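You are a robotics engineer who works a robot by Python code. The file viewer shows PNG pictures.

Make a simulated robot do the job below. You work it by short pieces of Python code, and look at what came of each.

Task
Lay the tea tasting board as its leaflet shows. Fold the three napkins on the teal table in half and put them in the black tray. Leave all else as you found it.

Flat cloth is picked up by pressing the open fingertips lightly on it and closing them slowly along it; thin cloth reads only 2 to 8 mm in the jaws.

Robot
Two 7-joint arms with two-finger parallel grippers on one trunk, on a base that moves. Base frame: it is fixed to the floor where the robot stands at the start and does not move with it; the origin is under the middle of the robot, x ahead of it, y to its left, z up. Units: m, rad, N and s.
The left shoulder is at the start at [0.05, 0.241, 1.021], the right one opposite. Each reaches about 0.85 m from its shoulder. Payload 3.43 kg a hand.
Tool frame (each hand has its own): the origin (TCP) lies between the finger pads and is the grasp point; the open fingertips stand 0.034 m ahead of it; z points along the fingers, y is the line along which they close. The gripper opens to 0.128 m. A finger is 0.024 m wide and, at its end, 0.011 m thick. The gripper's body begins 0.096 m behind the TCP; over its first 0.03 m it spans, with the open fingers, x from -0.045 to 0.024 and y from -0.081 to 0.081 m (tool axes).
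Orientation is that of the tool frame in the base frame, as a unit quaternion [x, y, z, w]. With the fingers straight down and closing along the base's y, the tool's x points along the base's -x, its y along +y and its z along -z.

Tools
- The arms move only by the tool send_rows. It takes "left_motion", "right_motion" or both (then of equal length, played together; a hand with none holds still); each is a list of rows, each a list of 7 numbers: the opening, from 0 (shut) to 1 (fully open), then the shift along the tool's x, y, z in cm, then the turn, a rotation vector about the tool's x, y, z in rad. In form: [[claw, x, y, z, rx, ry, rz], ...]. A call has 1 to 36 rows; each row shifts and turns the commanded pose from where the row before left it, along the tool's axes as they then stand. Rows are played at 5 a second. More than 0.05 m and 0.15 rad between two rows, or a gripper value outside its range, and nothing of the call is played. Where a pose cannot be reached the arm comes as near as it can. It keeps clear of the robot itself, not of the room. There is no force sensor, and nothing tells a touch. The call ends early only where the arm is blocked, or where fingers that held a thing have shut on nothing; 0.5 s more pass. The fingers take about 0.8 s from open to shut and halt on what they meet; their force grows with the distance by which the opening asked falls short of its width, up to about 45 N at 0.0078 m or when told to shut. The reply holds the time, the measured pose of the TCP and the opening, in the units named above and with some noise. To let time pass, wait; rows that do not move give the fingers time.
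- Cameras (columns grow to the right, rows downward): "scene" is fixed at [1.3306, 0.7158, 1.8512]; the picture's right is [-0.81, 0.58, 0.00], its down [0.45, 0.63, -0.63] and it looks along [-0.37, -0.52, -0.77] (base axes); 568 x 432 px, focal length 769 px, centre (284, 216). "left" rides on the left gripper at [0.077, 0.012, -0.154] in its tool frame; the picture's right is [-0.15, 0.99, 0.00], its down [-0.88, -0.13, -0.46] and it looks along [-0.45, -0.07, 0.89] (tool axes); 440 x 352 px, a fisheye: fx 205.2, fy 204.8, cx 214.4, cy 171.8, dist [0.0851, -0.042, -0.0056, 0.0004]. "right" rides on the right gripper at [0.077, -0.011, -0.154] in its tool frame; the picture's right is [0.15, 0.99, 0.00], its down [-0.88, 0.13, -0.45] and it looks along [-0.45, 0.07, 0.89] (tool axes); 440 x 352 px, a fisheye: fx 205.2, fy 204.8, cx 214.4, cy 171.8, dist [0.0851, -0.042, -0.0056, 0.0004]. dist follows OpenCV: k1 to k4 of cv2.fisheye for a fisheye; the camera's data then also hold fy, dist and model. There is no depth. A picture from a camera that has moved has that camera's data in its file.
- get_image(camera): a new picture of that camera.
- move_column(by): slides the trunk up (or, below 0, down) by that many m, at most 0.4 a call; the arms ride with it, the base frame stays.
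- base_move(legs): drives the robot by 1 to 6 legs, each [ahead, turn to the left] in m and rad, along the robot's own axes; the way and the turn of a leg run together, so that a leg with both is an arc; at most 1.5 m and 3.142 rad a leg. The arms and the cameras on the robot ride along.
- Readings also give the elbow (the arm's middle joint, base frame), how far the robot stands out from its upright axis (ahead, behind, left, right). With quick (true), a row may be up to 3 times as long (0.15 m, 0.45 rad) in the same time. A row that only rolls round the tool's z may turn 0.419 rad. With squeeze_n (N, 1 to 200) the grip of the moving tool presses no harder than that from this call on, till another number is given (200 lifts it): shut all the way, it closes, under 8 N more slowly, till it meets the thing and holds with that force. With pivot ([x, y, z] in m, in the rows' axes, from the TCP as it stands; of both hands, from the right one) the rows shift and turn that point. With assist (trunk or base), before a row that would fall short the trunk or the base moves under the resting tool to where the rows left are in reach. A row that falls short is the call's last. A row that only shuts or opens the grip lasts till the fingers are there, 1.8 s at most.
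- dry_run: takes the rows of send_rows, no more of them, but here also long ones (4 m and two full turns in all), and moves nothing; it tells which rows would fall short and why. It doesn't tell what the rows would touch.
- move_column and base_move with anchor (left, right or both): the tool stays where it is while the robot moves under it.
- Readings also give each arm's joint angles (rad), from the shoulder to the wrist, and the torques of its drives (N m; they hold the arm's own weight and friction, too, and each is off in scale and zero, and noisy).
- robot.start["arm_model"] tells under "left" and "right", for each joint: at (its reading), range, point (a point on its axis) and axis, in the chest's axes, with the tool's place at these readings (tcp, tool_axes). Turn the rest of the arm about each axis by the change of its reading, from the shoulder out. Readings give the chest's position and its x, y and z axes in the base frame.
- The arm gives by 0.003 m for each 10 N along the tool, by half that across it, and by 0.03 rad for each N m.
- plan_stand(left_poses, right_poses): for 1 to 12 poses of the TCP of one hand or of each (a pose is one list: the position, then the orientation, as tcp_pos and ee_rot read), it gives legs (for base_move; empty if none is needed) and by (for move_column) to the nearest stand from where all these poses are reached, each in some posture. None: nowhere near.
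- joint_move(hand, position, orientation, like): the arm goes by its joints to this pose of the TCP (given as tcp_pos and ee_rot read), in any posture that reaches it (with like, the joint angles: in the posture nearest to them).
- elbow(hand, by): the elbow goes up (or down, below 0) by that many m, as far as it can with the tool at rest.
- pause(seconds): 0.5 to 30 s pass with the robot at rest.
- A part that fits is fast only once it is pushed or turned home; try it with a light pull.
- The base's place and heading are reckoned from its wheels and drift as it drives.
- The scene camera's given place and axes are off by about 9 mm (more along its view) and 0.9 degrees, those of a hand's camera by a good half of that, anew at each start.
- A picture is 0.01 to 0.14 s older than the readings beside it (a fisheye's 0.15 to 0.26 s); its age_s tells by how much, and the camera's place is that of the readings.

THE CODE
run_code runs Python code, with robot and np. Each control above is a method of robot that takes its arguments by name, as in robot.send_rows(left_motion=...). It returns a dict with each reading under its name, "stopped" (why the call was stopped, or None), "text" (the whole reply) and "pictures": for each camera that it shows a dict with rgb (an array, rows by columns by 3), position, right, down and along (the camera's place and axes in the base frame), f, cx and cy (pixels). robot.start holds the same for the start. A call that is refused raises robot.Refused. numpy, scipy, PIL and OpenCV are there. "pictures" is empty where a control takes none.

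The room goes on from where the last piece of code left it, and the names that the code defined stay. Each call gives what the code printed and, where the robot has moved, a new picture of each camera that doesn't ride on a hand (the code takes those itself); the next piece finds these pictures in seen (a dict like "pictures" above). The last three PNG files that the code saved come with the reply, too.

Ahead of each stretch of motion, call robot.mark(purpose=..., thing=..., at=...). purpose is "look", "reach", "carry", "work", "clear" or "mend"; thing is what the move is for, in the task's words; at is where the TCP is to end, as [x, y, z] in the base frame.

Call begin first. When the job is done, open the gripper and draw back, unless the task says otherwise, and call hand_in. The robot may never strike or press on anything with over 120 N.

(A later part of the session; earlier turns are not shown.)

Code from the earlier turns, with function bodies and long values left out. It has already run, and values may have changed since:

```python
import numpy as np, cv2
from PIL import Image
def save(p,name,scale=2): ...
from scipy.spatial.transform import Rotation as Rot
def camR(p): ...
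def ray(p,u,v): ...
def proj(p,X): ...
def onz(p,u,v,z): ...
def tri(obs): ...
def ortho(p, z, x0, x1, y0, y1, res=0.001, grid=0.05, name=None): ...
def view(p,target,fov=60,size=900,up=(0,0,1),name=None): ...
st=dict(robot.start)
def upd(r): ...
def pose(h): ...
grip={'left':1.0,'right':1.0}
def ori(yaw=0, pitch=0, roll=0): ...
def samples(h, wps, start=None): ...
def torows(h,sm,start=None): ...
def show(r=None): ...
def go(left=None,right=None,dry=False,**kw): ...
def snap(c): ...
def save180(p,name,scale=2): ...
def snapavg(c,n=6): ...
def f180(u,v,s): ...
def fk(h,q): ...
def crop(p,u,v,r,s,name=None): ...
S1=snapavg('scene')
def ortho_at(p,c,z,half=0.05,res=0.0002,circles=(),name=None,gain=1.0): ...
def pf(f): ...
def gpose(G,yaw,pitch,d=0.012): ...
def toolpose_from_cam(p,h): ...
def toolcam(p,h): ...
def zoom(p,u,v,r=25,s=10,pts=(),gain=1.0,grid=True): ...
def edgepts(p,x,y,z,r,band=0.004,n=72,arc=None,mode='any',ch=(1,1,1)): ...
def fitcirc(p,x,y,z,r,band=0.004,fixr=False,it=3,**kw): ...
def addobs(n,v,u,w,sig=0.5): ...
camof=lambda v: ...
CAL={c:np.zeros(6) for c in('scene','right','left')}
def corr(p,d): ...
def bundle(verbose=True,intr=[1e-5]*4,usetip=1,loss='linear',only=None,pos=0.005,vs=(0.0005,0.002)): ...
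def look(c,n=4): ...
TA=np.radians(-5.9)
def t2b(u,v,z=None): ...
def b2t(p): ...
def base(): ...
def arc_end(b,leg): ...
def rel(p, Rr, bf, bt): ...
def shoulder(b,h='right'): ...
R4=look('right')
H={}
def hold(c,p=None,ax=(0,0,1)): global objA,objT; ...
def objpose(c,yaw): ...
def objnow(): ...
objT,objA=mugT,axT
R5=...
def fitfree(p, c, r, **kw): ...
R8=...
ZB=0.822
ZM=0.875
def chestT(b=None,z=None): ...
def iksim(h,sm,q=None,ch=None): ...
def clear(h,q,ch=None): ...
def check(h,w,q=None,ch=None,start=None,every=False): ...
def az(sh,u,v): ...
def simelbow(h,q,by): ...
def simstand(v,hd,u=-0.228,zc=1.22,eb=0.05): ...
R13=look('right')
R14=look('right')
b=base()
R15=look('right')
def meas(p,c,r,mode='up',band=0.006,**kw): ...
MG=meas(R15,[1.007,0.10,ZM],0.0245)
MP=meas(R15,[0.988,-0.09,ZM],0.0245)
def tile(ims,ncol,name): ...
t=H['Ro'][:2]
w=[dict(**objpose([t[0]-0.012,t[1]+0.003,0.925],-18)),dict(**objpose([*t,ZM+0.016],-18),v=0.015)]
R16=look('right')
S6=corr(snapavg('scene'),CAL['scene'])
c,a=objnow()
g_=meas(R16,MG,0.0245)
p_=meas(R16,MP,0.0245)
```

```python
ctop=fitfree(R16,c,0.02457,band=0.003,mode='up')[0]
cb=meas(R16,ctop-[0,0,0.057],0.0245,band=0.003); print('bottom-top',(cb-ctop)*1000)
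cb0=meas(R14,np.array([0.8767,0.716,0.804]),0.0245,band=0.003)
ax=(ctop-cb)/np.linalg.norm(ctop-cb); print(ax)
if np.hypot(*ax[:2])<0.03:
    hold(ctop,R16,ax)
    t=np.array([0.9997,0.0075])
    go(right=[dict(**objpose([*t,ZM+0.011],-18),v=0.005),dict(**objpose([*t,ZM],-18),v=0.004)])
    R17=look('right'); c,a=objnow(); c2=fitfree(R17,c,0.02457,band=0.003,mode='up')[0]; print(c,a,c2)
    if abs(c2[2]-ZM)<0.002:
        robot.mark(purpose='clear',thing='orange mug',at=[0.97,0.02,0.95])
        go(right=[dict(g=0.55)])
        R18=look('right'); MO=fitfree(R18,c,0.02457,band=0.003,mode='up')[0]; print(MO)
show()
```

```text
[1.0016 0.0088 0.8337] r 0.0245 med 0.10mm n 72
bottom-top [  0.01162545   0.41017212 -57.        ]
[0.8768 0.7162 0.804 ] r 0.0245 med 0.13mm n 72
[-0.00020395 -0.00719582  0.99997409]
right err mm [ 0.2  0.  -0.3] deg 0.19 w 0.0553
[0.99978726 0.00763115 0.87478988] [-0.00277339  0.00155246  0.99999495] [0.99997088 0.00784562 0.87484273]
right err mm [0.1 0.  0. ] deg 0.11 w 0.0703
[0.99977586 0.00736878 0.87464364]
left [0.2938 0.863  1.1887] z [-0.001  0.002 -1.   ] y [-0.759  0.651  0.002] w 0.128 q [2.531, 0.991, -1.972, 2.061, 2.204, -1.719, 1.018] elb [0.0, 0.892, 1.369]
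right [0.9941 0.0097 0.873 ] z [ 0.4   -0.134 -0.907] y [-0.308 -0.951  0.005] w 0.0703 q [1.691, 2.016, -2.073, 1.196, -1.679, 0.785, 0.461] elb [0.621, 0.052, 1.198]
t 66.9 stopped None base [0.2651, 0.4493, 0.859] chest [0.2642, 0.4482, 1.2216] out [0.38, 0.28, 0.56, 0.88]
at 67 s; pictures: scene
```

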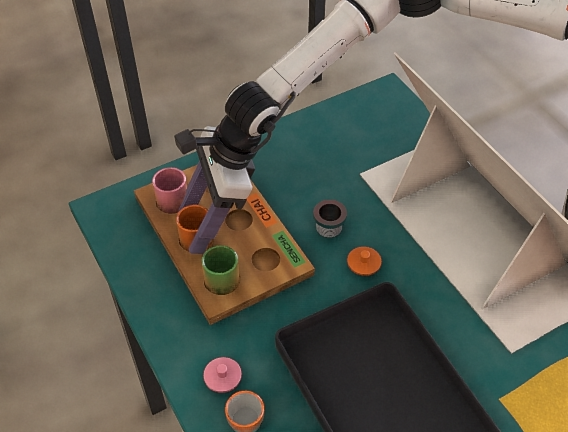

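```python
def sideview(p,c,half=0.045,res=0.00015):
    d=np.linalg.norm(np.array(c)-p['position']); fov=np.degrees(2*np.arctan(half/d))
    return view(p,c,fov=fov,size=500)
def drawc(v,circs):
    im=np.ascontiguousarray(np.clip(255*(v['rgb']/255.)**(1/1.3),0,255).astype(np.uint8)); a=np.linspace(0,2*np.pi,40,endpoint=False)
    for (x,y,z,r) in circs:
        for u,w in proj(v,np.stack([x+r*np.cos(a),y+r*np.sin(a),np.full_like(a,z)],1)): cv2.circle(im,(int(round(u)),int(round(w))),1,(255,255,0),-1)
    return im
def two(pa,pb,c,r,mode,z0,cb=None,**kw):
    fa=fitcirc(pa,c[0],c[1],z0,r,mode=mode,**kw); cb=c if cb is None else cb; fb=fitcirc(pb,cb[0],cb[1],z0,r,mode=mode,**kw)
    X,e=tri([(pa,*proj(pa,fa['c'])),(pb,*proj(pb,fb['c']))]); ra=fa['r']*(pa['position'][2]-X[2])/(pa['position'][2]-z0); rb=fb['r']*(pb['position'][2]-X[2])/(pb['position'][2]-z0)
    print(np.round(X,4),'miss %.1f'%(e[0]*1000),'r %.4f %.4f'%(ra,rb),'med %.2f %.2f'%(fa['med']*1000,fb['med']*1000)); return X
print('strB'); sB=two(R4,R5,[1.091,0.403],0.0282,'any',0.845); two(R4,R5,[1.091,0.403],0.019,'up',0.845)
print('ocup'); oc=two(R4,R5,[1.103,0.306],0.0275,'down',0.84,ch=(1,0,0))
print('plid'); pl=two(R4,R5,[1.094,0.228],0.0282,'down',0.808,ch=(1,0,0))
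print('pcup'); pc=two(R13,R14,[1.005,0.7336],0.0275,'down',0.84,ch=(1,0,0))
print('gcup'); gc=two(R13,R14,[1.067,0.643],0.0275,'down',0.84,ch=(1,0,0))
c=onz(R14,653/2,289/2,0.845); print('strC',c); sC=meas(R14,c,0.019)
c=onz(R8,140/2,185/2,0.845); print('strA',c); sA=meas(R8,c,0.019)
ims=[drawc(sideview(R5,sB-[0,0,0.02]),[(*sB,0.0282),(*sB[:2],sB[2]-0.008,0.0282),(*sB[:2],0.8,0.022)]),
 drawc(sideview(R8,sA-[0,0,0.02]),[(*sA,0.0282),(*sA[:2],sA[2]-0.008,0.0282),(*sA[:2],0.8,0.022)]),
 drawc(sideview(R14,sC-[0,0,0.02]),[(*sC,0.0282),(*sC[:2],sC[2]-0.008,0.0282),(*sC[:2],0.8,0.022)]),
 drawc(sideview(R5,pl),[(*pl,0.0282),(*pl[:2],0.825,0.008)]),
 drawc(sideview(R14,[1.138,0.514,0.81]),[(1.138,0.514,pl[2],0.0282),(1.138,0.514,0.825,0.008)]),
 drawc(sideview(R5,oc-[0,0,0.02]),[(*oc,0.0275),(*oc[:2],0.8,0.021)])]
tile(ims,3,'a.png')
Sc=corr(S1,CAL['scene'])
tile([drawc(sideview(Sc,[0.7957,0.0955,0.83]),[]),drawc(sideview(Sc,[0.7925,0.1867,0.81]),[]),drawc(sideview(Sc,[1.106,0.3026,0.82]),[])],3,'b.png')
```

```text
strB
[1.0929 0.4027 0.845 ] miss 0.2 r 0.0284 0.0282 med 0.33 0.21
[1.0931 0.4025 0.8451] miss 0.1 r 0.0183 0.0182 med 0.20 0.26
ocup
[1.1039 0.3065 0.8429] miss 0.1 r 0.0276 0.0273 med 0.18 0.16
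plid
[1.0939 0.2297 0.8108] miss 0.2 r 0.0285 0.0283 med 0.18 0.11
pcup
[1.0033 0.7333 0.8443] miss 0.3 r 0.0275 0.0270 med 0.13 0.09
gcup
[1.0645 0.6436 0.8442] miss 0.4 r 0.0269 0.0268 med 0.20 0.18
strC [0.97075338 0.63931553 0.845     ]
[0.9711 0.6389 0.845 ] r 0.0189 med 0.10mm n 72
strA [0.794696   0.09766084 0.845     ]
[0.7951 0.0989 0.845 ] r 0.0186 med 0.10mm n 72
at 67 s; pictures: a.png, b.png
```

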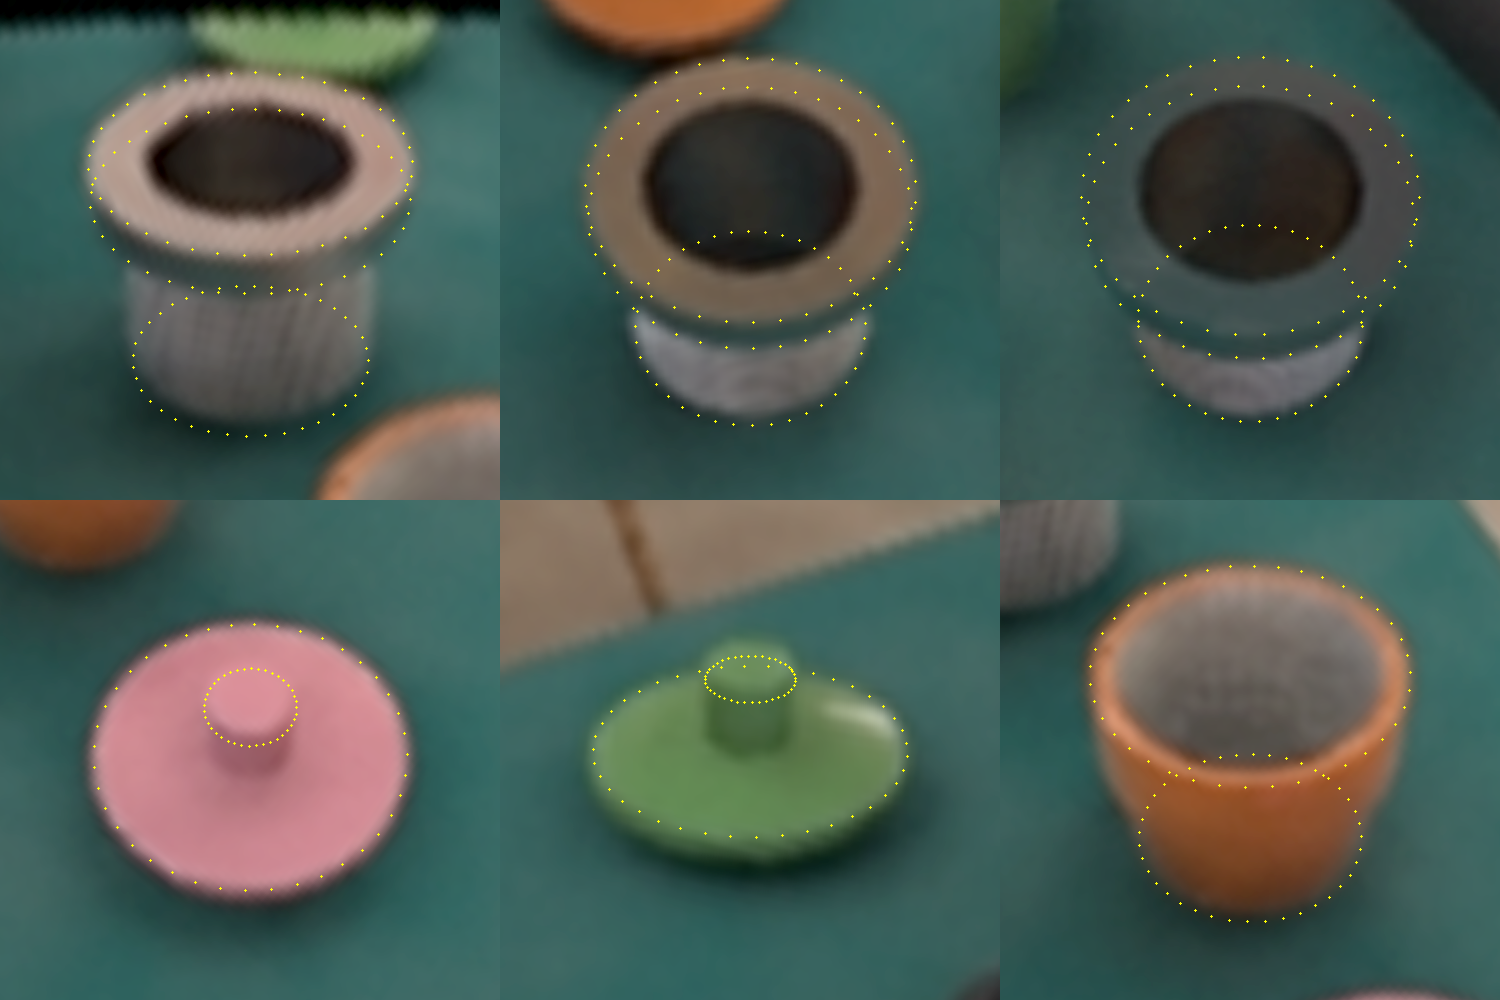

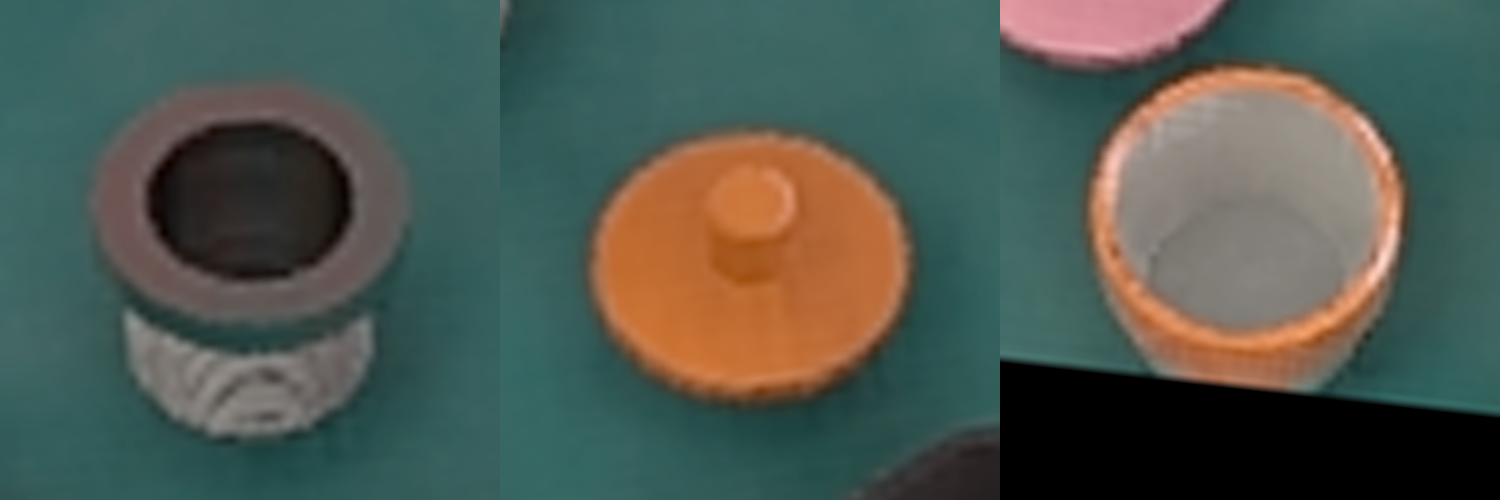

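```python
MG=np.array([1.0087,0.1025,ZM]); MP=np.array([0.9914,-0.0878,ZM]); MO=np.array([0.9998,0.0074,ZM])
sA=np.array([0.7968,0.1057,0.845])
p,Rr=pose('right')
w=[dict(p=p+[-0.012,0.004,0.055],v=0.03),dict(**gpose([0.89,0.06,0.925],-40,16,d=0.034),g=0.6),dict(**gpose([sA[0],sA[1],0.875],-55,9,d=0.034),g=0.62,v=0.035)]
check('right',w+[gpose([sA[0],sA[1],0.8365],-55,9,d=0.034)],every=True); go(right=w,dry=True);
```

```text
[ 1.64  2.06 -1.95  1.27 -1.72  0.86  0.48] 0.0000 {'up': np.float64(0.093), 'fore': np.float64(0.086), 'wrist': np.float64(0.219), 'hand': np.float64(0.246)} [0.15 0.21] 1.205
[ 1.6   2.11 -1.84  1.34 -1.74  0.94  0.49] 0.0000 {'up': np.float64(0.102), 'fore': np.float64(0.094), 'wrist': np.float64(0.22), 'hand': np.float64(0.236)} [0.14 0.21] 1.212
[ 1.55  2.15 -1.79  1.47 -1.78  1.02  0.67] 0.0000 {'up': np.float64(0.113), 'fore': np.float64(0.1), 'wrist': np.float64(0.208), 'hand': np.float64(0.205)} [0.12 0.2 ] 1.22
[ 1.52  2.2  -1.74  1.58 -1.81  1.1   0.83] 0.0000 {'up': np.float64(0.123), 'fore': np.float64(0.104), 'wrist': np.float64(0.197), 'hand': np.float64(0.178)} [0.11 0.2 ] 1.226
[ 1.5   2.23 -1.7   1.68 -1.81  1.18  0.97] 0.0000 {'up': np.float64(0.132), 'fore': np.float64(0.109), 'wrist': np.float64(0.184), 'hand': np.float64(0.153)} [0.1  0.19] 1.232
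[ 1.48  2.27 -1.67  1.77 -1.8   1.26  1.11] 0.0001 {'up': np.float64(0.141), 'fore': np.float64(0.113), 'wrist': np.float64(0.17), 'hand': np.float64(0.131)} [0.09 0.19] 1.236
[ 1.48  2.3  -1.7   1.84 -1.8   1.27  1.21] 0.0000 {'up': np.float64(0.145), 'fore': np.float64(0.106), 'wrist': np.float64(0.15), 'hand': np.float64(0.108)} [0.08 0.19] 1.236
[ 1.49  2.33 -1.74  1.9  -1.81  1.27  1.32] 0.0000 {'up': np.float64(0.149), 'fore': np.float64(0.097), 'wrist': np.float64(0.13), 'hand': np.float64(0.086)} [0.07 0.18] 1.235
[ 1.49  2.36 -1.78  1.97 -1.82  1.26  1.42] 0.0000 {'up': np.float64(0.152), 'fore': np.float64(0.088), 'wrist': np.float64(0.11), 'hand': np.float64(0.065)} [0.07 0.18] 1.234
[ 1.5   2.38 -1.83  2.02 -1.82  1.26  1.51] 0.0000 {'up': np.float64(0.156), 'fore': np.float64(0.076), 'wrist': np.float64(0.091), 'hand': np.float64(0.047)} [0.06 0.18] 1.232
[ 1.53  2.34 -1.97  1.98 -1.89  1.16  1.55] 0.0000 {'up': np.float64(0.141), 'fore': np.float64(0.052), 'wrist': np.float64(0.087), 'hand': np.float64(0.064)} [0.07 0.18] 1.222
rows 11 maxerr 0.0001 min clear {'up': 0.093, 'fore': 0.052, 'wrist': 0.087, 'hand': 0.047} end q [ 1.53  2.34 -1.97  1.98 -1.89  1.16  1.55] elbow [0.524 0.021 1.222] min j4 1.27
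10 rows: every row is in reach
at 67 s; pictures: scene
```

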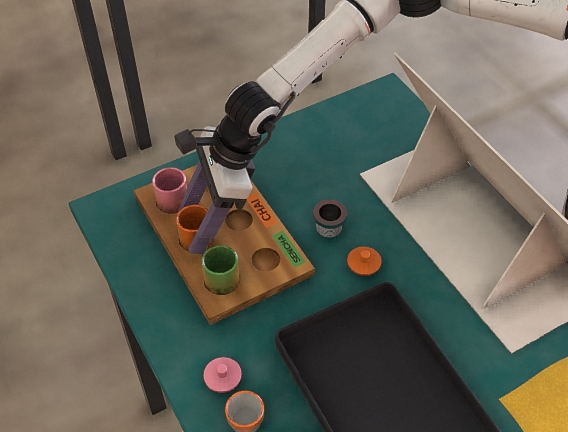

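```python
robot.mark(purpose='reach',thing='strainer',at=[0.795,0.11,0.87])
go(right=w); R19=look('right'); save(R19,'a.png',2); show()
c=meas(R19,sA,0.0186); print(fitfree(R19,c,0.0186,band=0.003,mode='up')[0]); meas(R19,c,0.0282,mode='any',band=0.003)
Image.fromarray(ortho_at(R19,c,0.845,half=0.04,circles=[(*c,0.0186),(*c,0.028)],gain=1.4)).save('b.png')
```

```text
right err mm [-0.5 -0.4  0.8] deg 0.15 w 0.0798
left [0.2938 0.863  1.1887] z [-0.001  0.002 -1.   ] y [-0.759  0.651  0.002] w 0.128 q [2.531, 0.993, -1.974, 2.065, 2.203, -1.717, 1.018] elb [0.0, 0.892, 1.369]
right [0.7932 0.1097 0.9094] z [ 0.091 -0.128 -0.988] y [-0.818 -0.575 -0.001] w 0.0798 q [1.492, 2.384, -1.827, 2.025, -1.822, 1.253, 1.511] elb [0.512, 0.019, 1.234]
t 70.0 stopped None base [0.2651, 0.4493, 0.859] chest [0.2642, 0.4482, 1.2224] out [0.38, 0.28, 0.56, 0.69]
[0.7966 0.1046 0.845 ] r 0.0187 med 0.15mm n 72
[0.7968842  0.10428935 0.84682294]
[0.7965 0.1046 0.845 ] r 0.0281 med 0.22mm n 69
at 70 s; pictures: scene, a.png, b.png
```

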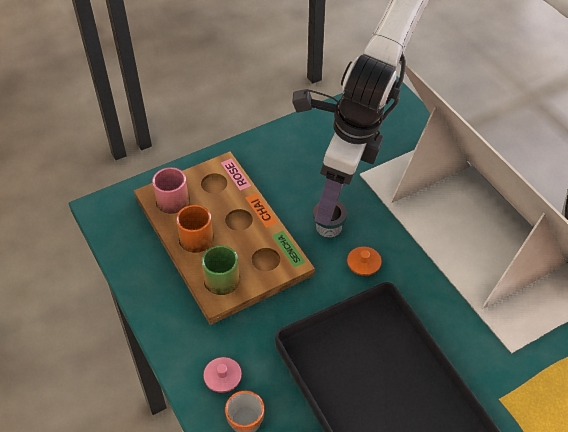

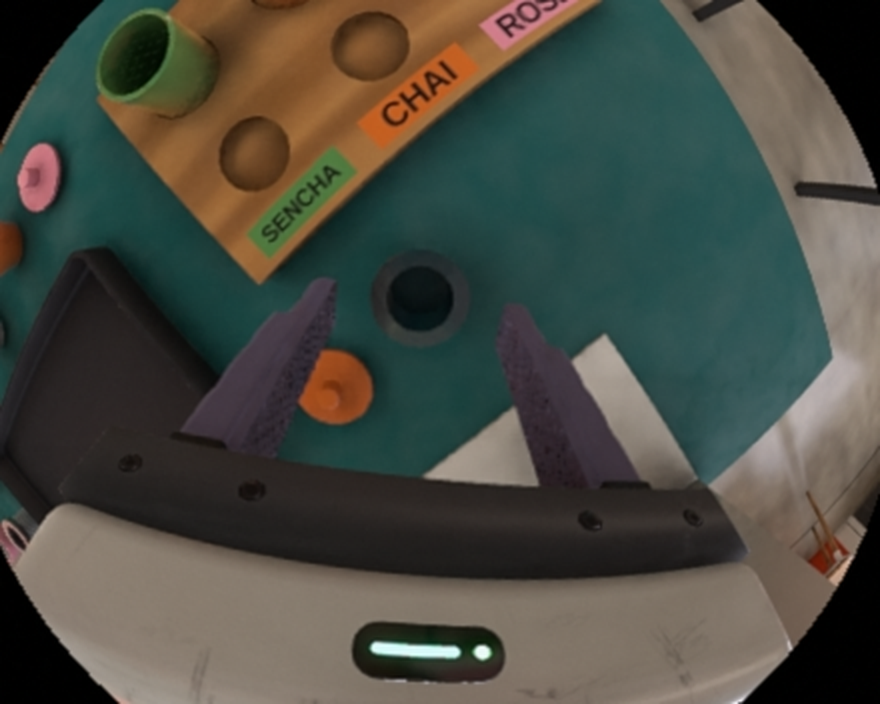

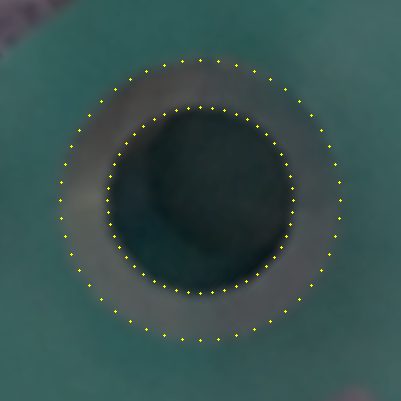

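```python
G=np.array([0.7966,0.1046,0.8358])
go(right=[dict(**gpose(G,-55,9,d=0.034),v=0.015)]); go(right=[dict(g=0.0)],squeeze_n=15)
R20=look('right'); c=meas(R20,[*G[:2],0.845],0.0187,band=0.003); hold(c,R20); print(objT)
RS=fitcirc(R20,*c,0.0187,band=0.002,mode='up')['r']
w=[dict(**objpose([c[0]+0.004,c[1],0.885],-55),v=0.02),dict(**objpose([0.86,0.105,0.935],-42),v=0.035),dict(**objpose([MG[0]-0.03,MG[1],0.94],-20),v=0.035),dict(**objpose([*MG[:2],0.929],-15),v=0.015)]
check('right',w)
if 0.05<st['right_grip_width']<0.058:
    robot.mark(purpose='carry',thing='strainer',at=[*MG[:2],0.91])
    go(right=w); R21=look('right'); S7=corr(snapavg('scene'),CAL['scene']); save(R21,'a.png',2)
    c,a=objnow(); print(c,a,fitfree(R21,c,RS,band=0.003,mode='up')[0]); meas(R21,MO,0.0245)
    Image.fromarray(zoom(S7,218,245,r=50,s=9,gain=1.2)).save('b.png')
```

```text
right err mm [ 0.4  0.3 -0.5] deg 0.17 w 0.0798
right err mm [-0.6 -0.8  0.1] deg 0.0 w 0.0536
[0.7966 0.1049 0.845 ] r 0.0188 med 0.10mm n 72
[ 0.00110614 -0.00060075  0.02446414]
rows 13 maxerr 0.0001 min clear {'up': 0.109, 'fore': 0.06, 'wrist': 0.089, 'hand': 0.05} end q [ 1.54  1.82 -1.69  1.13 -1.57  1.3   0.44] elbow [0.672 0.084 1.224] min j4 1.13
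right err mm [ 0.7  0.2 -0.4] deg 0.12 w 0.0536
[1.00922207 0.1026314  0.9285921 ] [0.00178276 0.00112629 0.99999778] [1.00883439 0.10229094 0.92875539]
[0.9996 0.0068 0.875 ] r 0.0244 med 0.16mm n 70
at 77 s; pictures: scene, a.png, b.png
```

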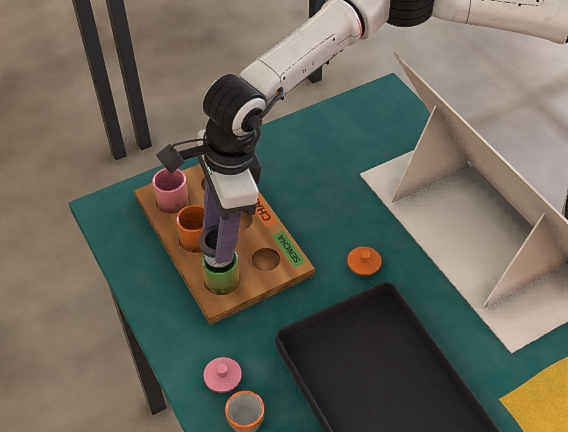

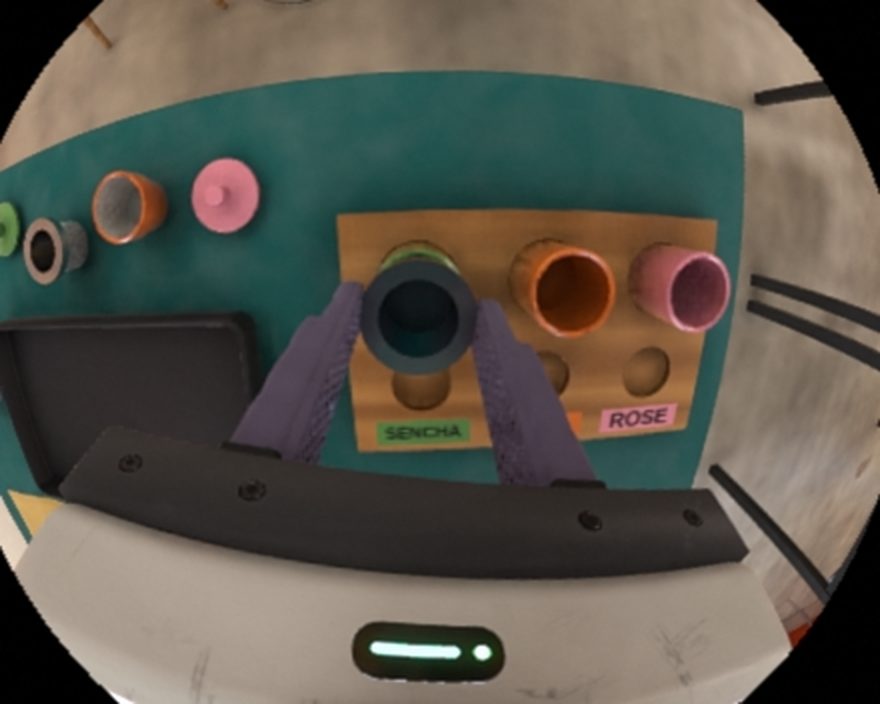

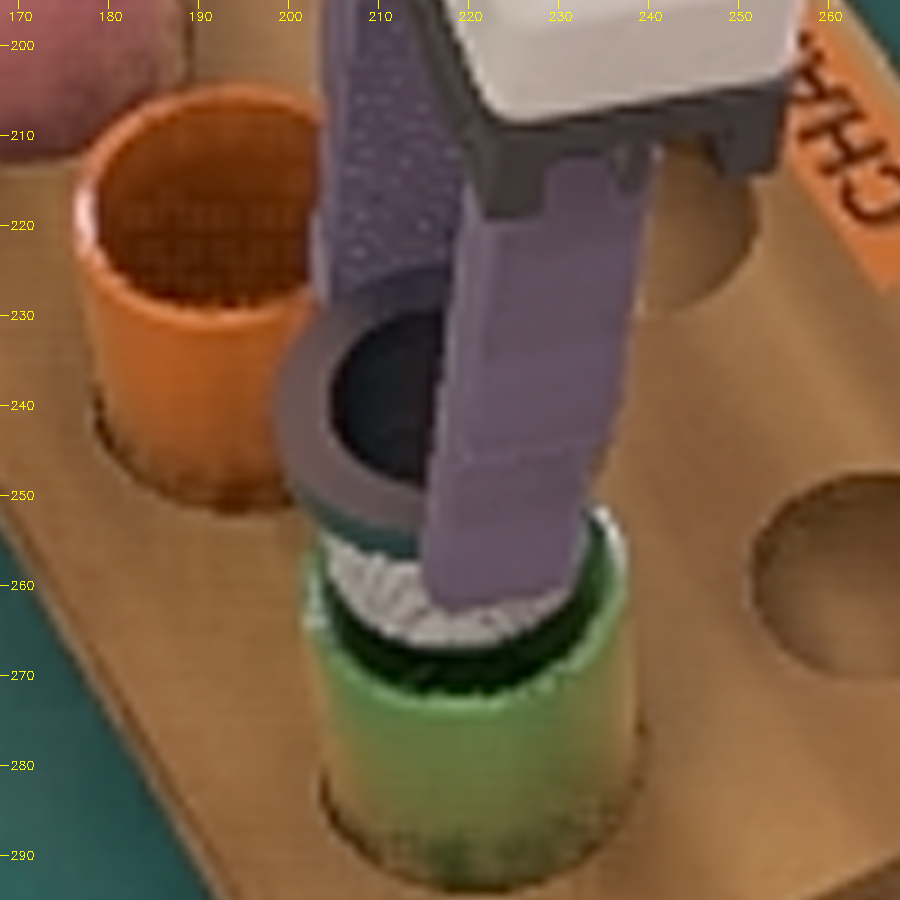

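```python
hold(fitfree(R21,c,RS,band=0.003,mode='up')[0],R21,a)
t=MG[:2]+[-0.0002,-0.0003]
go(right=[dict(**objpose([*t,0.917],-15),v=0.006),dict(**objpose([*t,0.8855],-15),v=0.008)])
R22=look('right'); c,a=objnow(); c2=fitfree(R22,c,RS,band=0.003,mode='up')[0]; print(c,a,c2,st['right_grip_width'])
if abs(c[2]-0.8855)<0.002 and np.linalg.norm(c2-c)<0.003:
    robot.mark(purpose='clear',thing='strainer',at=[1.0,0.11,0.95])
    go(right=[dict(g=0.55)])
    R23=look('right'); print(fitfree(R23,c,RS,band=0.003,mode='up')[0])
S8=corr(snapavg('scene'),CAL['scene']); Image.fromarray(zoom(S8,218,255,r=50,s=9,gain=1.2)).save('b.png')
```

```text
right err mm [-0.3  0.1  0.8] deg 0.13 w 0.0536
[1.00798339 0.102278   0.88626511] [-0.00036436  0.0012527   0.99999915] [1.00811197 0.1022984  0.88631136] 0.0537
right err mm [-0.3 -0.1 -1.1] deg 0.0 w 0.0707
[1.00796585 0.10233643 0.88512918]
at 81 s; pictures: scene, b.png
```

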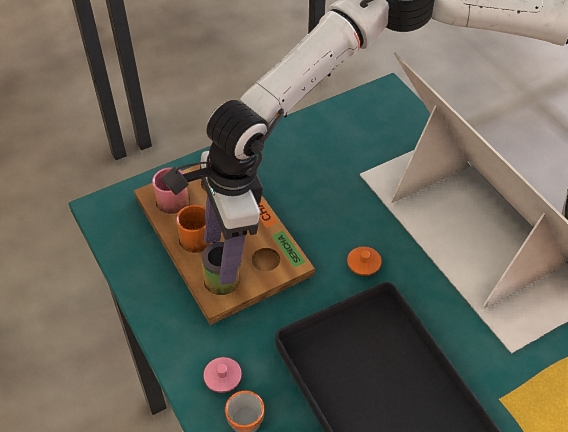

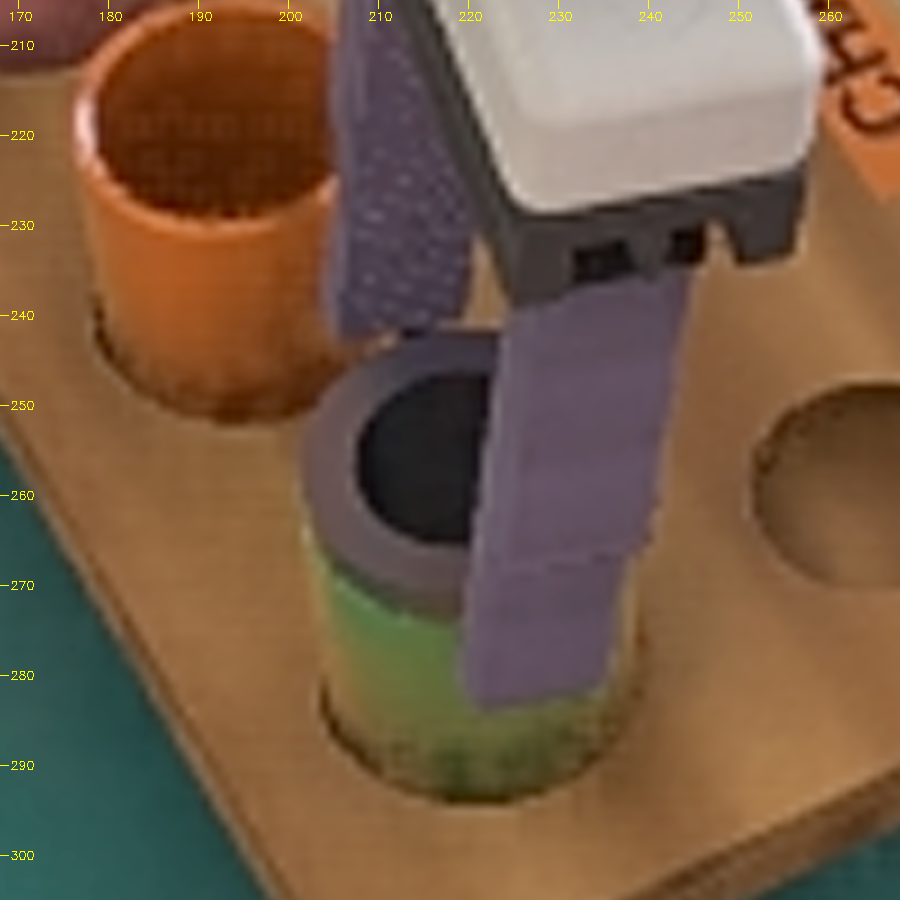

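```python
def flow(h,pts,R1_,g1=None,v0=0.02,v1=0.012,vmax=0.046,rad=0.035,start=None,wmax=0.13,gs=(0.25,0.8)):
    # rounded polyline of TCP places from the present pose; turn and opening change along the middle part
    p0,R0_=pose(h) if start is None else start; g0=grip[h]; g1=g0 if g1 is None else g1
    P=[p0]+[np.array(q,float) for q in pts]; D=[P[0]]
    for i in range(1,len(P)-1):
        a,b_=P[i-1]-P[i],P[i+1]-P[i]; la,lb=np.linalg.norm(a),np.linalg.norm(b_)
        A=P[i]+a/la*min(rad,la*0.45); B=P[i]+b_/lb*min(rad,lb*0.45)
        D+=[(1-s)**2*A+2*s*(1-s)*P[i]+s*s*B for s in np.linspace(0,1,9)]
    D=np.array(D+[P[-1]]); Ls=np.r_[0,np.cumsum(np.linalg.norm(np.diff(D,axis=0),axis=1))]; T=Ls[-1]
    rv=(R0_.inv()*R1_).as_rotvec(); s0=np.linalg.norm(P[1]-P[0])*0.6 if len(P)>2 else 0; s1=T-(np.linalg.norm(P[-1]-P[-2])*0.5 if len(P)>3 else 0)
    vm=min(vmax,wmax*(s1-s0)/max(np.linalg.norm(rv),1e-6))
    ss=np.linspace(0,T,400); v=np.minimum(vm,np.minimum(np.sqrt(v0**2+0.024*ss),np.sqrt(v1**2+0.02*(T-ss))))
    tt=np.r_[0,np.cumsum(np.diff(ss)/v[1:])]; n=int(np.ceil(tt[-1])); out=[]
    for s in np.interp(np.arange(1,n+1)*tt[-1]/n,tt,ss):
        k=np.clip((s-s0)/(s1-s0),0,1); kg=np.clip((s/T-gs[0])/(gs[1]-gs[0]),0,1)
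        out.append((np.array([np.interp(s,Ls,D[:,j]) for j in range(3)]),R0_*Rot.from_rotvec(rv*k),g0+(g1-g0)*kg))
    return out
def transfer(end,lift=0.05,app=0.025,g=None,via=(),run=True,minc=0.03):
    p0,_=pose('right'); e=end['p']; pts=[p0+[0,0,lift]]+list(via)+([e+[0,0,app]] if app else [])+[e]
    sm=flow('right',pts,end['R'],g); qs=iksim('right',sm); cl=min(min(clear('right',a)[0].values()) for a,_ in qs); err=max(x for _,x in qs)
    print('rows',len(sm),'clear %.3f ikerr %.4f'%(cl,err),'end q',np.round(qs[-1][0],2))
    if not run or cl<minc or err>0.001: return False
    if 'every row' not in go(right=sm,dry=True)['text']: return False
    go(right=sm); return True
SG=np.array([1.008,0.1023,0.8845])
sB=np.array([1.0925,0.412,0.845])
robot.mark(purpose='reach',thing='strainer',at=[1.08,0.41,0.87])
if transfer(gpose([sB[0],sB[1],0.872],3,24,d=0.034),lift=0.04,app=0.03,g=0.62):
    R24=look('right'); save(R24,'a.png',2); show(); c=meas(R24,sB,0.0187); sB=c
```

```text
rows 10 clear 0.095 ikerr 0.0000 end q [ 1.41  1.29 -1.71  1.24 -1.85  0.99  0.89]
10 rows: every row is in reach
right err mm [-0.1 -0.4  0.1] deg 0.28 w 0.0787
left [0.2938 0.8631 1.1887] z [-0.001  0.002 -1.   ] y [-0.759  0.651  0.002] w 0.128 q [2.532, 0.991, -1.972, 2.061, 2.204, -1.721, 1.018] elb [-0.0, 0.892, 1.368]
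right [1.0787 0.4109 0.903 ] z [ 0.403  0.024 -0.915] y [ 0.052 -0.999 -0.003] w 0.0787 q [1.449, 1.293, -1.754, 1.236, -1.833, 0.984, 0.885] elb [0.768, 0.214, 1.205]
t 83.7 stopped None base [0.2651, 0.4493, 0.859] chest [0.2642, 0.4482, 1.221] out [0.56, 0.28, 0.56, 0.69]
[1.0918 0.4111 0.845 ] r 0.0188 med 0.12mm n 70
at 84 s; pictures: scene, a.png
```

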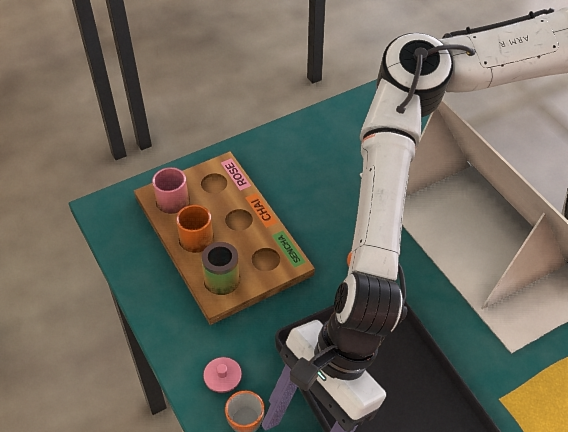

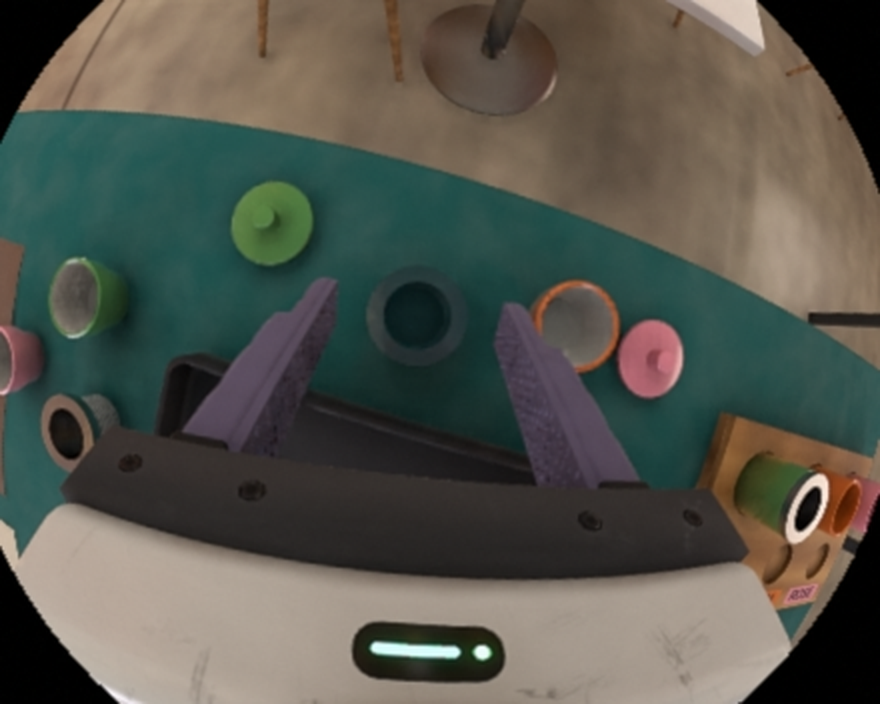

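```python
def pickstr(c,yaw,pit):
    global RS
    G=np.array([c[0],c[1],0.8378])
    go(right=[dict(**gpose(G,yaw,pit,d=0.034),v=0.014)]); go(right=[dict(g=0.0)],squeeze_n=15)
    p=look('right'); c=meas(p,[*G[:2],0.845],0.0187,band=0.003); hold(c,p); print(objT)
    RS=fitcirc(p,*c,0.0187,band=0.002,mode='up')['r']
    return 0.05<st['right_grip_width']<0.058
if pickstr(sB,3,24):
    robot.mark(purpose='carry',thing='strainer',at=[0.98,-0.08,0.91])
    if transfer(objpose([*MP[:2],0.929],-25),lift=0.11,app=0.028):
        R25=look('right'); S9=corr(snapavg('scene'),CAL['scene']); save(R25,'a.png',2)
        c,a=objnow(); c2=fitfree(R25,c,RS,band=0.003,mode='up')[0]; print(c,a,c2); o_=meas(R25,MO,0.0245)
        Image.fromarray(zoom(S9,168,170,r=50,s=9,gain=1.2)).save('b.png')
```

```text
right err mm [ 0.1  0.1 -0.1] deg 0.27 w 0.0787
right err mm [ 0.1 -0.1  0. ] deg 0.11 w 0.0539
[1.0918 0.411  0.845 ] r 0.0188 med 0.10mm n 72
[0.00263978 0.00009772 0.02729527]
rows 16 clear 0.087 ikerr 0.0001 end q [ 1.7   2.08 -1.77  0.99 -1.68  1.05  0.24]
16 rows: every row is in reach
right err mm [1.6 0.  1.7] deg 0.56 w 0.0539
[ 0.99293648 -0.08785977  0.93059329] [0.00390128 0.00701319 0.9999678 ] [ 0.99343004 -0.08747904  0.93100101]
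[0.9998 0.0085 0.875 ] r 0.0245 med 0.21mm n 59
at 92 s; pictures: scene, a.png, b.png
```

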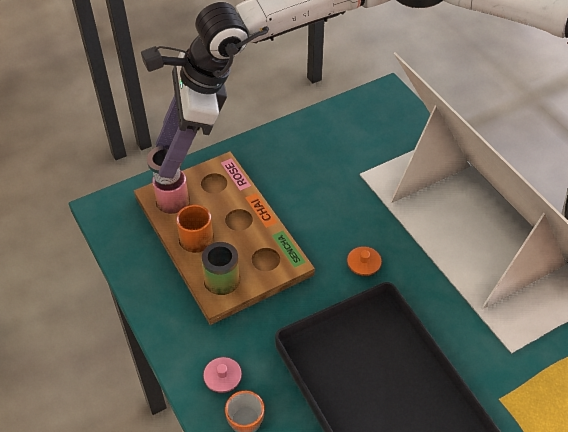

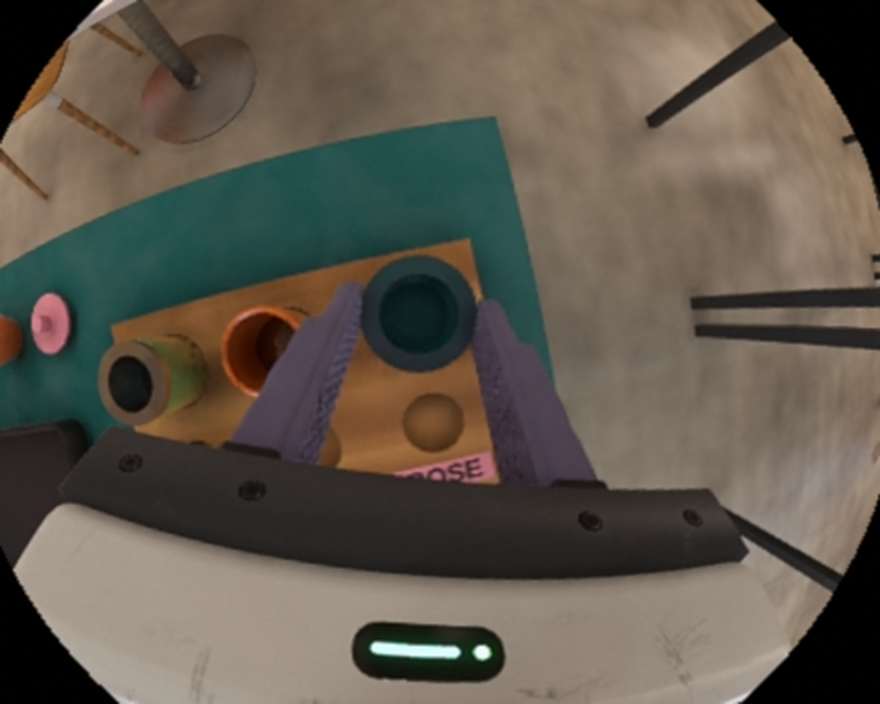

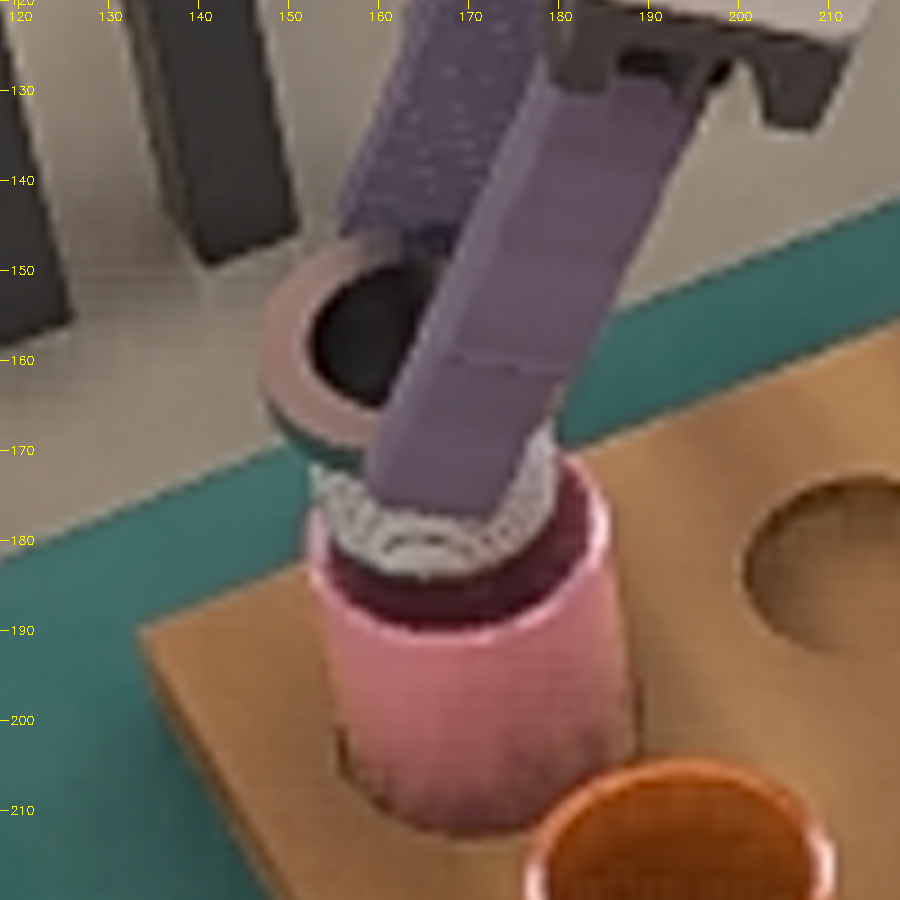

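```python
def seatstr(t,yaw,p,c2,a):
    hold(c2,p,a)
    go(right=[dict(**objpose([*t,0.9225],yaw),v=0.005)])
    c,a=objnow(); print('pre',(c[:2]-t)*1000)
    go(right=[dict(**objpose([*t,0.918],yaw),v=0.005),dict(**objpose([*t,0.8868],yaw),v=0.008)])
    p=look('right'); c,a=objnow(); c2=fitfree(p,c,RS,band=0.003,mode='up')[0]; print(c,a,c2,st['right_grip_width'])
    if abs(c[2]-0.8868)<0.0022 and np.linalg.norm(c2-c)<0.003:
        robot.mark(purpose='clear',thing='strainer',at=[t[0]-0.01,t[1],0.95])
        go(right=[dict(g=0.55)])
        p=look('right'); c=fitfree(p,c,RS,band=0.003,mode='up')[0]; print('seated',c); return c
SP=seatstr(MP[:2]+[0,0.0003],-25,R25,c2,a)
S8=corr(snapavg('scene'),CAL['scene']); Image.fromarray(zoom(S8,168,180,r=50,s=9,gain=1.2)).save('b.png')
```

```text
right err mm [ 0.3 -0.1  0.4] deg 0.18 w 0.0539
pre [ 0.27698466 -0.11950326]
right err mm [ 0.6  0.5 -0.5] deg 0.21 w 0.0539
[ 0.9919318  -0.0869107   0.88658578] [ 0.00178135 -0.00068934  0.99999818] [ 0.99181573 -0.08710579  0.88660785] 0.0539
right err mm [-0.3 -0.2 -0.3] deg 0.34 w 0.0709
seated [ 0.99149657 -0.08706017  0.88523324]
at 96 s; pictures: scene, b.png
```

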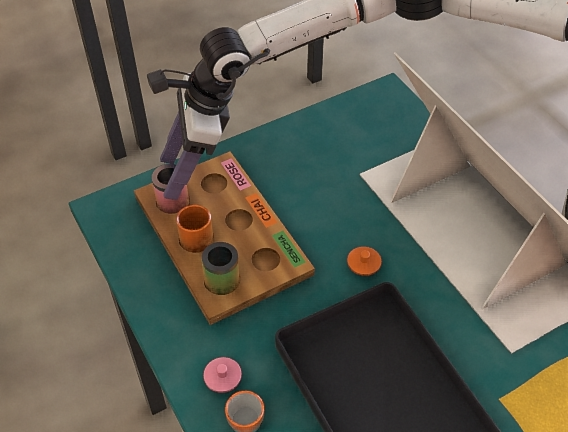

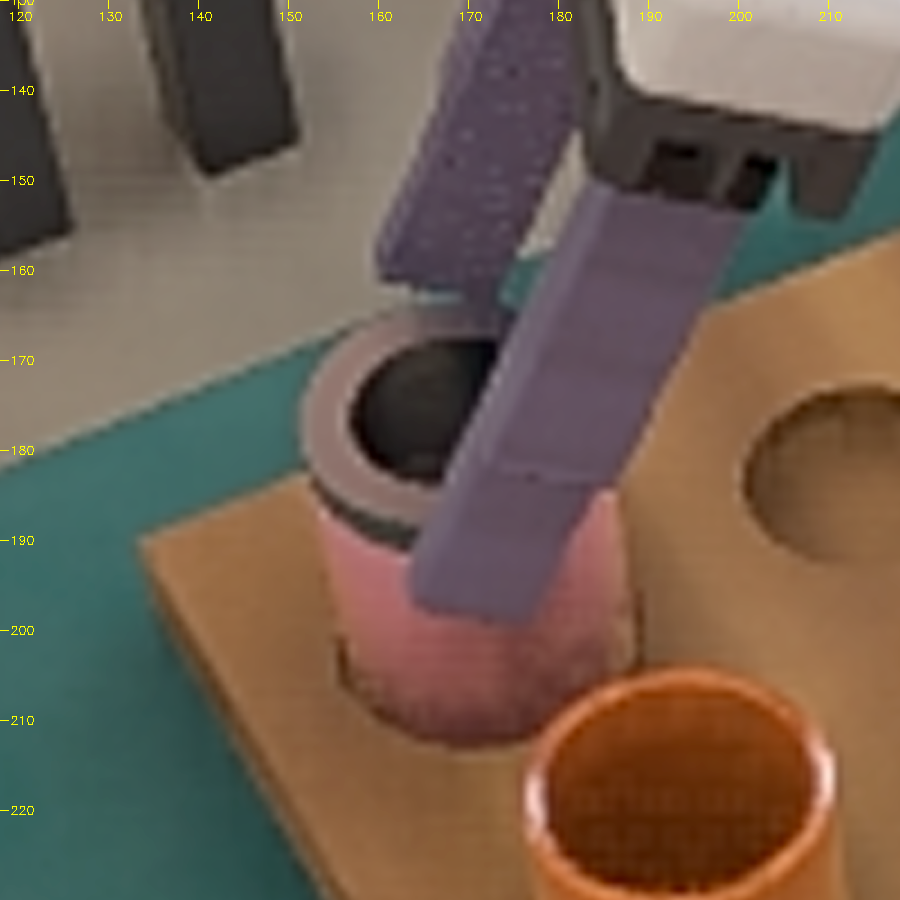

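```python
sC=np.array([0.971,0.639,0.845])
robot.mark(purpose='reach',thing='strainer',at=[0.96,0.635,0.87])
if transfer(gpose([sC[0],sC[1],0.872],25,20,d=0.034),lift=0.05,app=0.04,g=0.62):
    R26=look('right'); save(R26,'a.png',2); show(); sC=meas(R26,sC,0.0187)
```

```text
rows 19 clear 0.082 ikerr 0.0001 end q [ 1.5   0.92 -1.78  1.36 -1.85  1.09  0.97]
19 rows: every row is in reach
right err mm [-3.8  0.7 -0.1] deg 0.33 w 0.0779
left [0.2938 0.8631 1.1887] z [-0.001  0.002 -1.   ] y [-0.759  0.651  0.002] w 0.128 q [2.532, 0.991, -1.974, 2.063, 2.204, -1.717, 1.018] elb [0.0, 0.892, 1.369]
right [0.9568 0.6344 0.9039] z [ 0.309  0.142 -0.94 ] y [ 0.426 -0.905  0.003] w 0.0779 q [1.492, 0.925, -1.759, 1.372, -1.864, 1.105, 0.974] elb [0.789, 0.326, 1.202]
t 100.4 stopped None base [0.2651, 0.4493, 0.859] chest [0.2642, 0.4482, 1.2219] out [0.64, 0.28, 0.56, 0.54]
[0.9703 0.6391 0.845 ] r 0.0188 med 0.11mm n 72
at 100 s; pictures: scene, a.png
```

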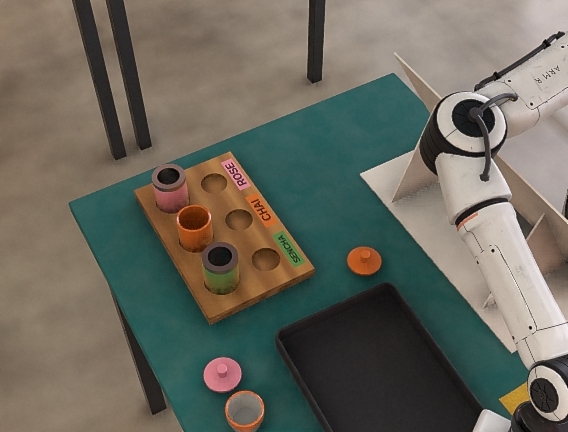

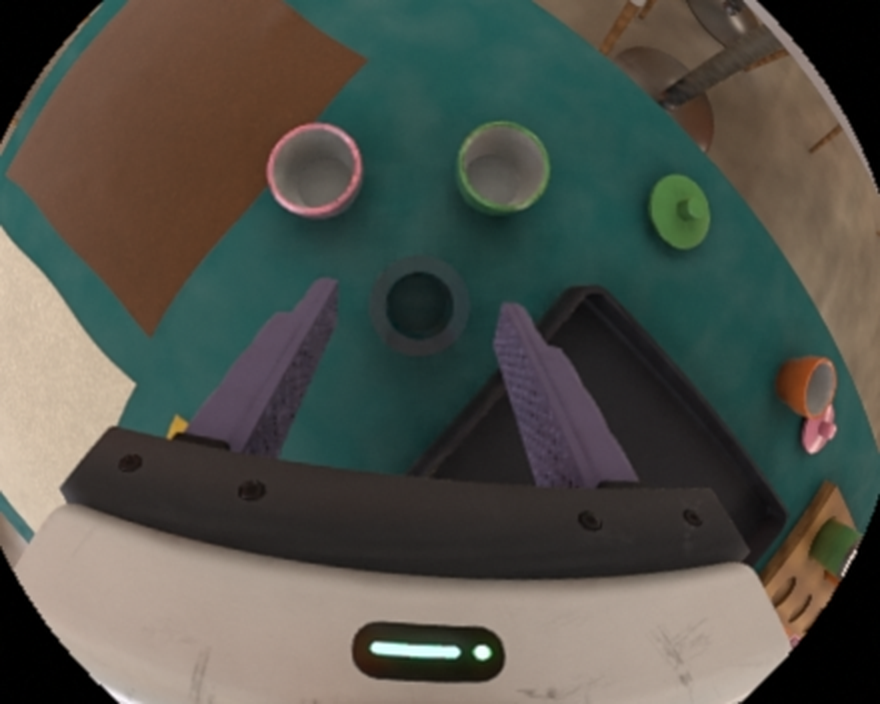

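```python
if pickstr(sC,25,20):
    robot.mark(purpose='carry',thing='strainer',at=[0.99,0.01,0.91])
    if transfer(objpose([*MO[:2],0.931],-18),lift=0.11,app=0.028):
        R27=look('right'); S9=corr(snapavg('scene'),CAL['scene']); save(R27,'a.png',2)
        c,a=objnow(); c2=fitfree(R27,c,RS,band=0.003,mode='up')[0]; print(c,a,c2); meas(R27,[*SG[:2],0.884],0.0187); meas(R27,[*SP[:2],0.884],0.0187)
        Image.fromarray(zoom(S9,192,205,r=50,s=9,gain=1.2)).save('b.png')
```

```text
right err mm [ 0.7 -0.6 -0.1] deg 0.3 w 0.0779
right err mm [-0.5 -0.3  0.1] deg 0.0 w 0.0549
[0.9704 0.6384 0.845 ] r 0.0188 med 0.11mm n 72
[0.00246091 0.00003963 0.02718228]
rows 19 clear 0.086 ikerr 0.0001 end q [ 1.72  2.05 -1.75  1.21 -1.74  1.17  0.37]
19 rows: every row is in reach
right err mm [-1.4 -0.1  0.1] deg 0.14 w 0.0549
[0.99832529 0.00737411 0.93142754] [-0.00229239  0.00059787  0.99999719] [0.9990081  0.00749014 0.93101659]
[1.0082 0.1032 0.884 ] r 0.0188 med 0.12mm n 72
[ 0.9916 -0.0881  0.884 ] r 0.0188 med 0.12mm n 72
at 109 s; pictures: scene, a.png, b.png
```

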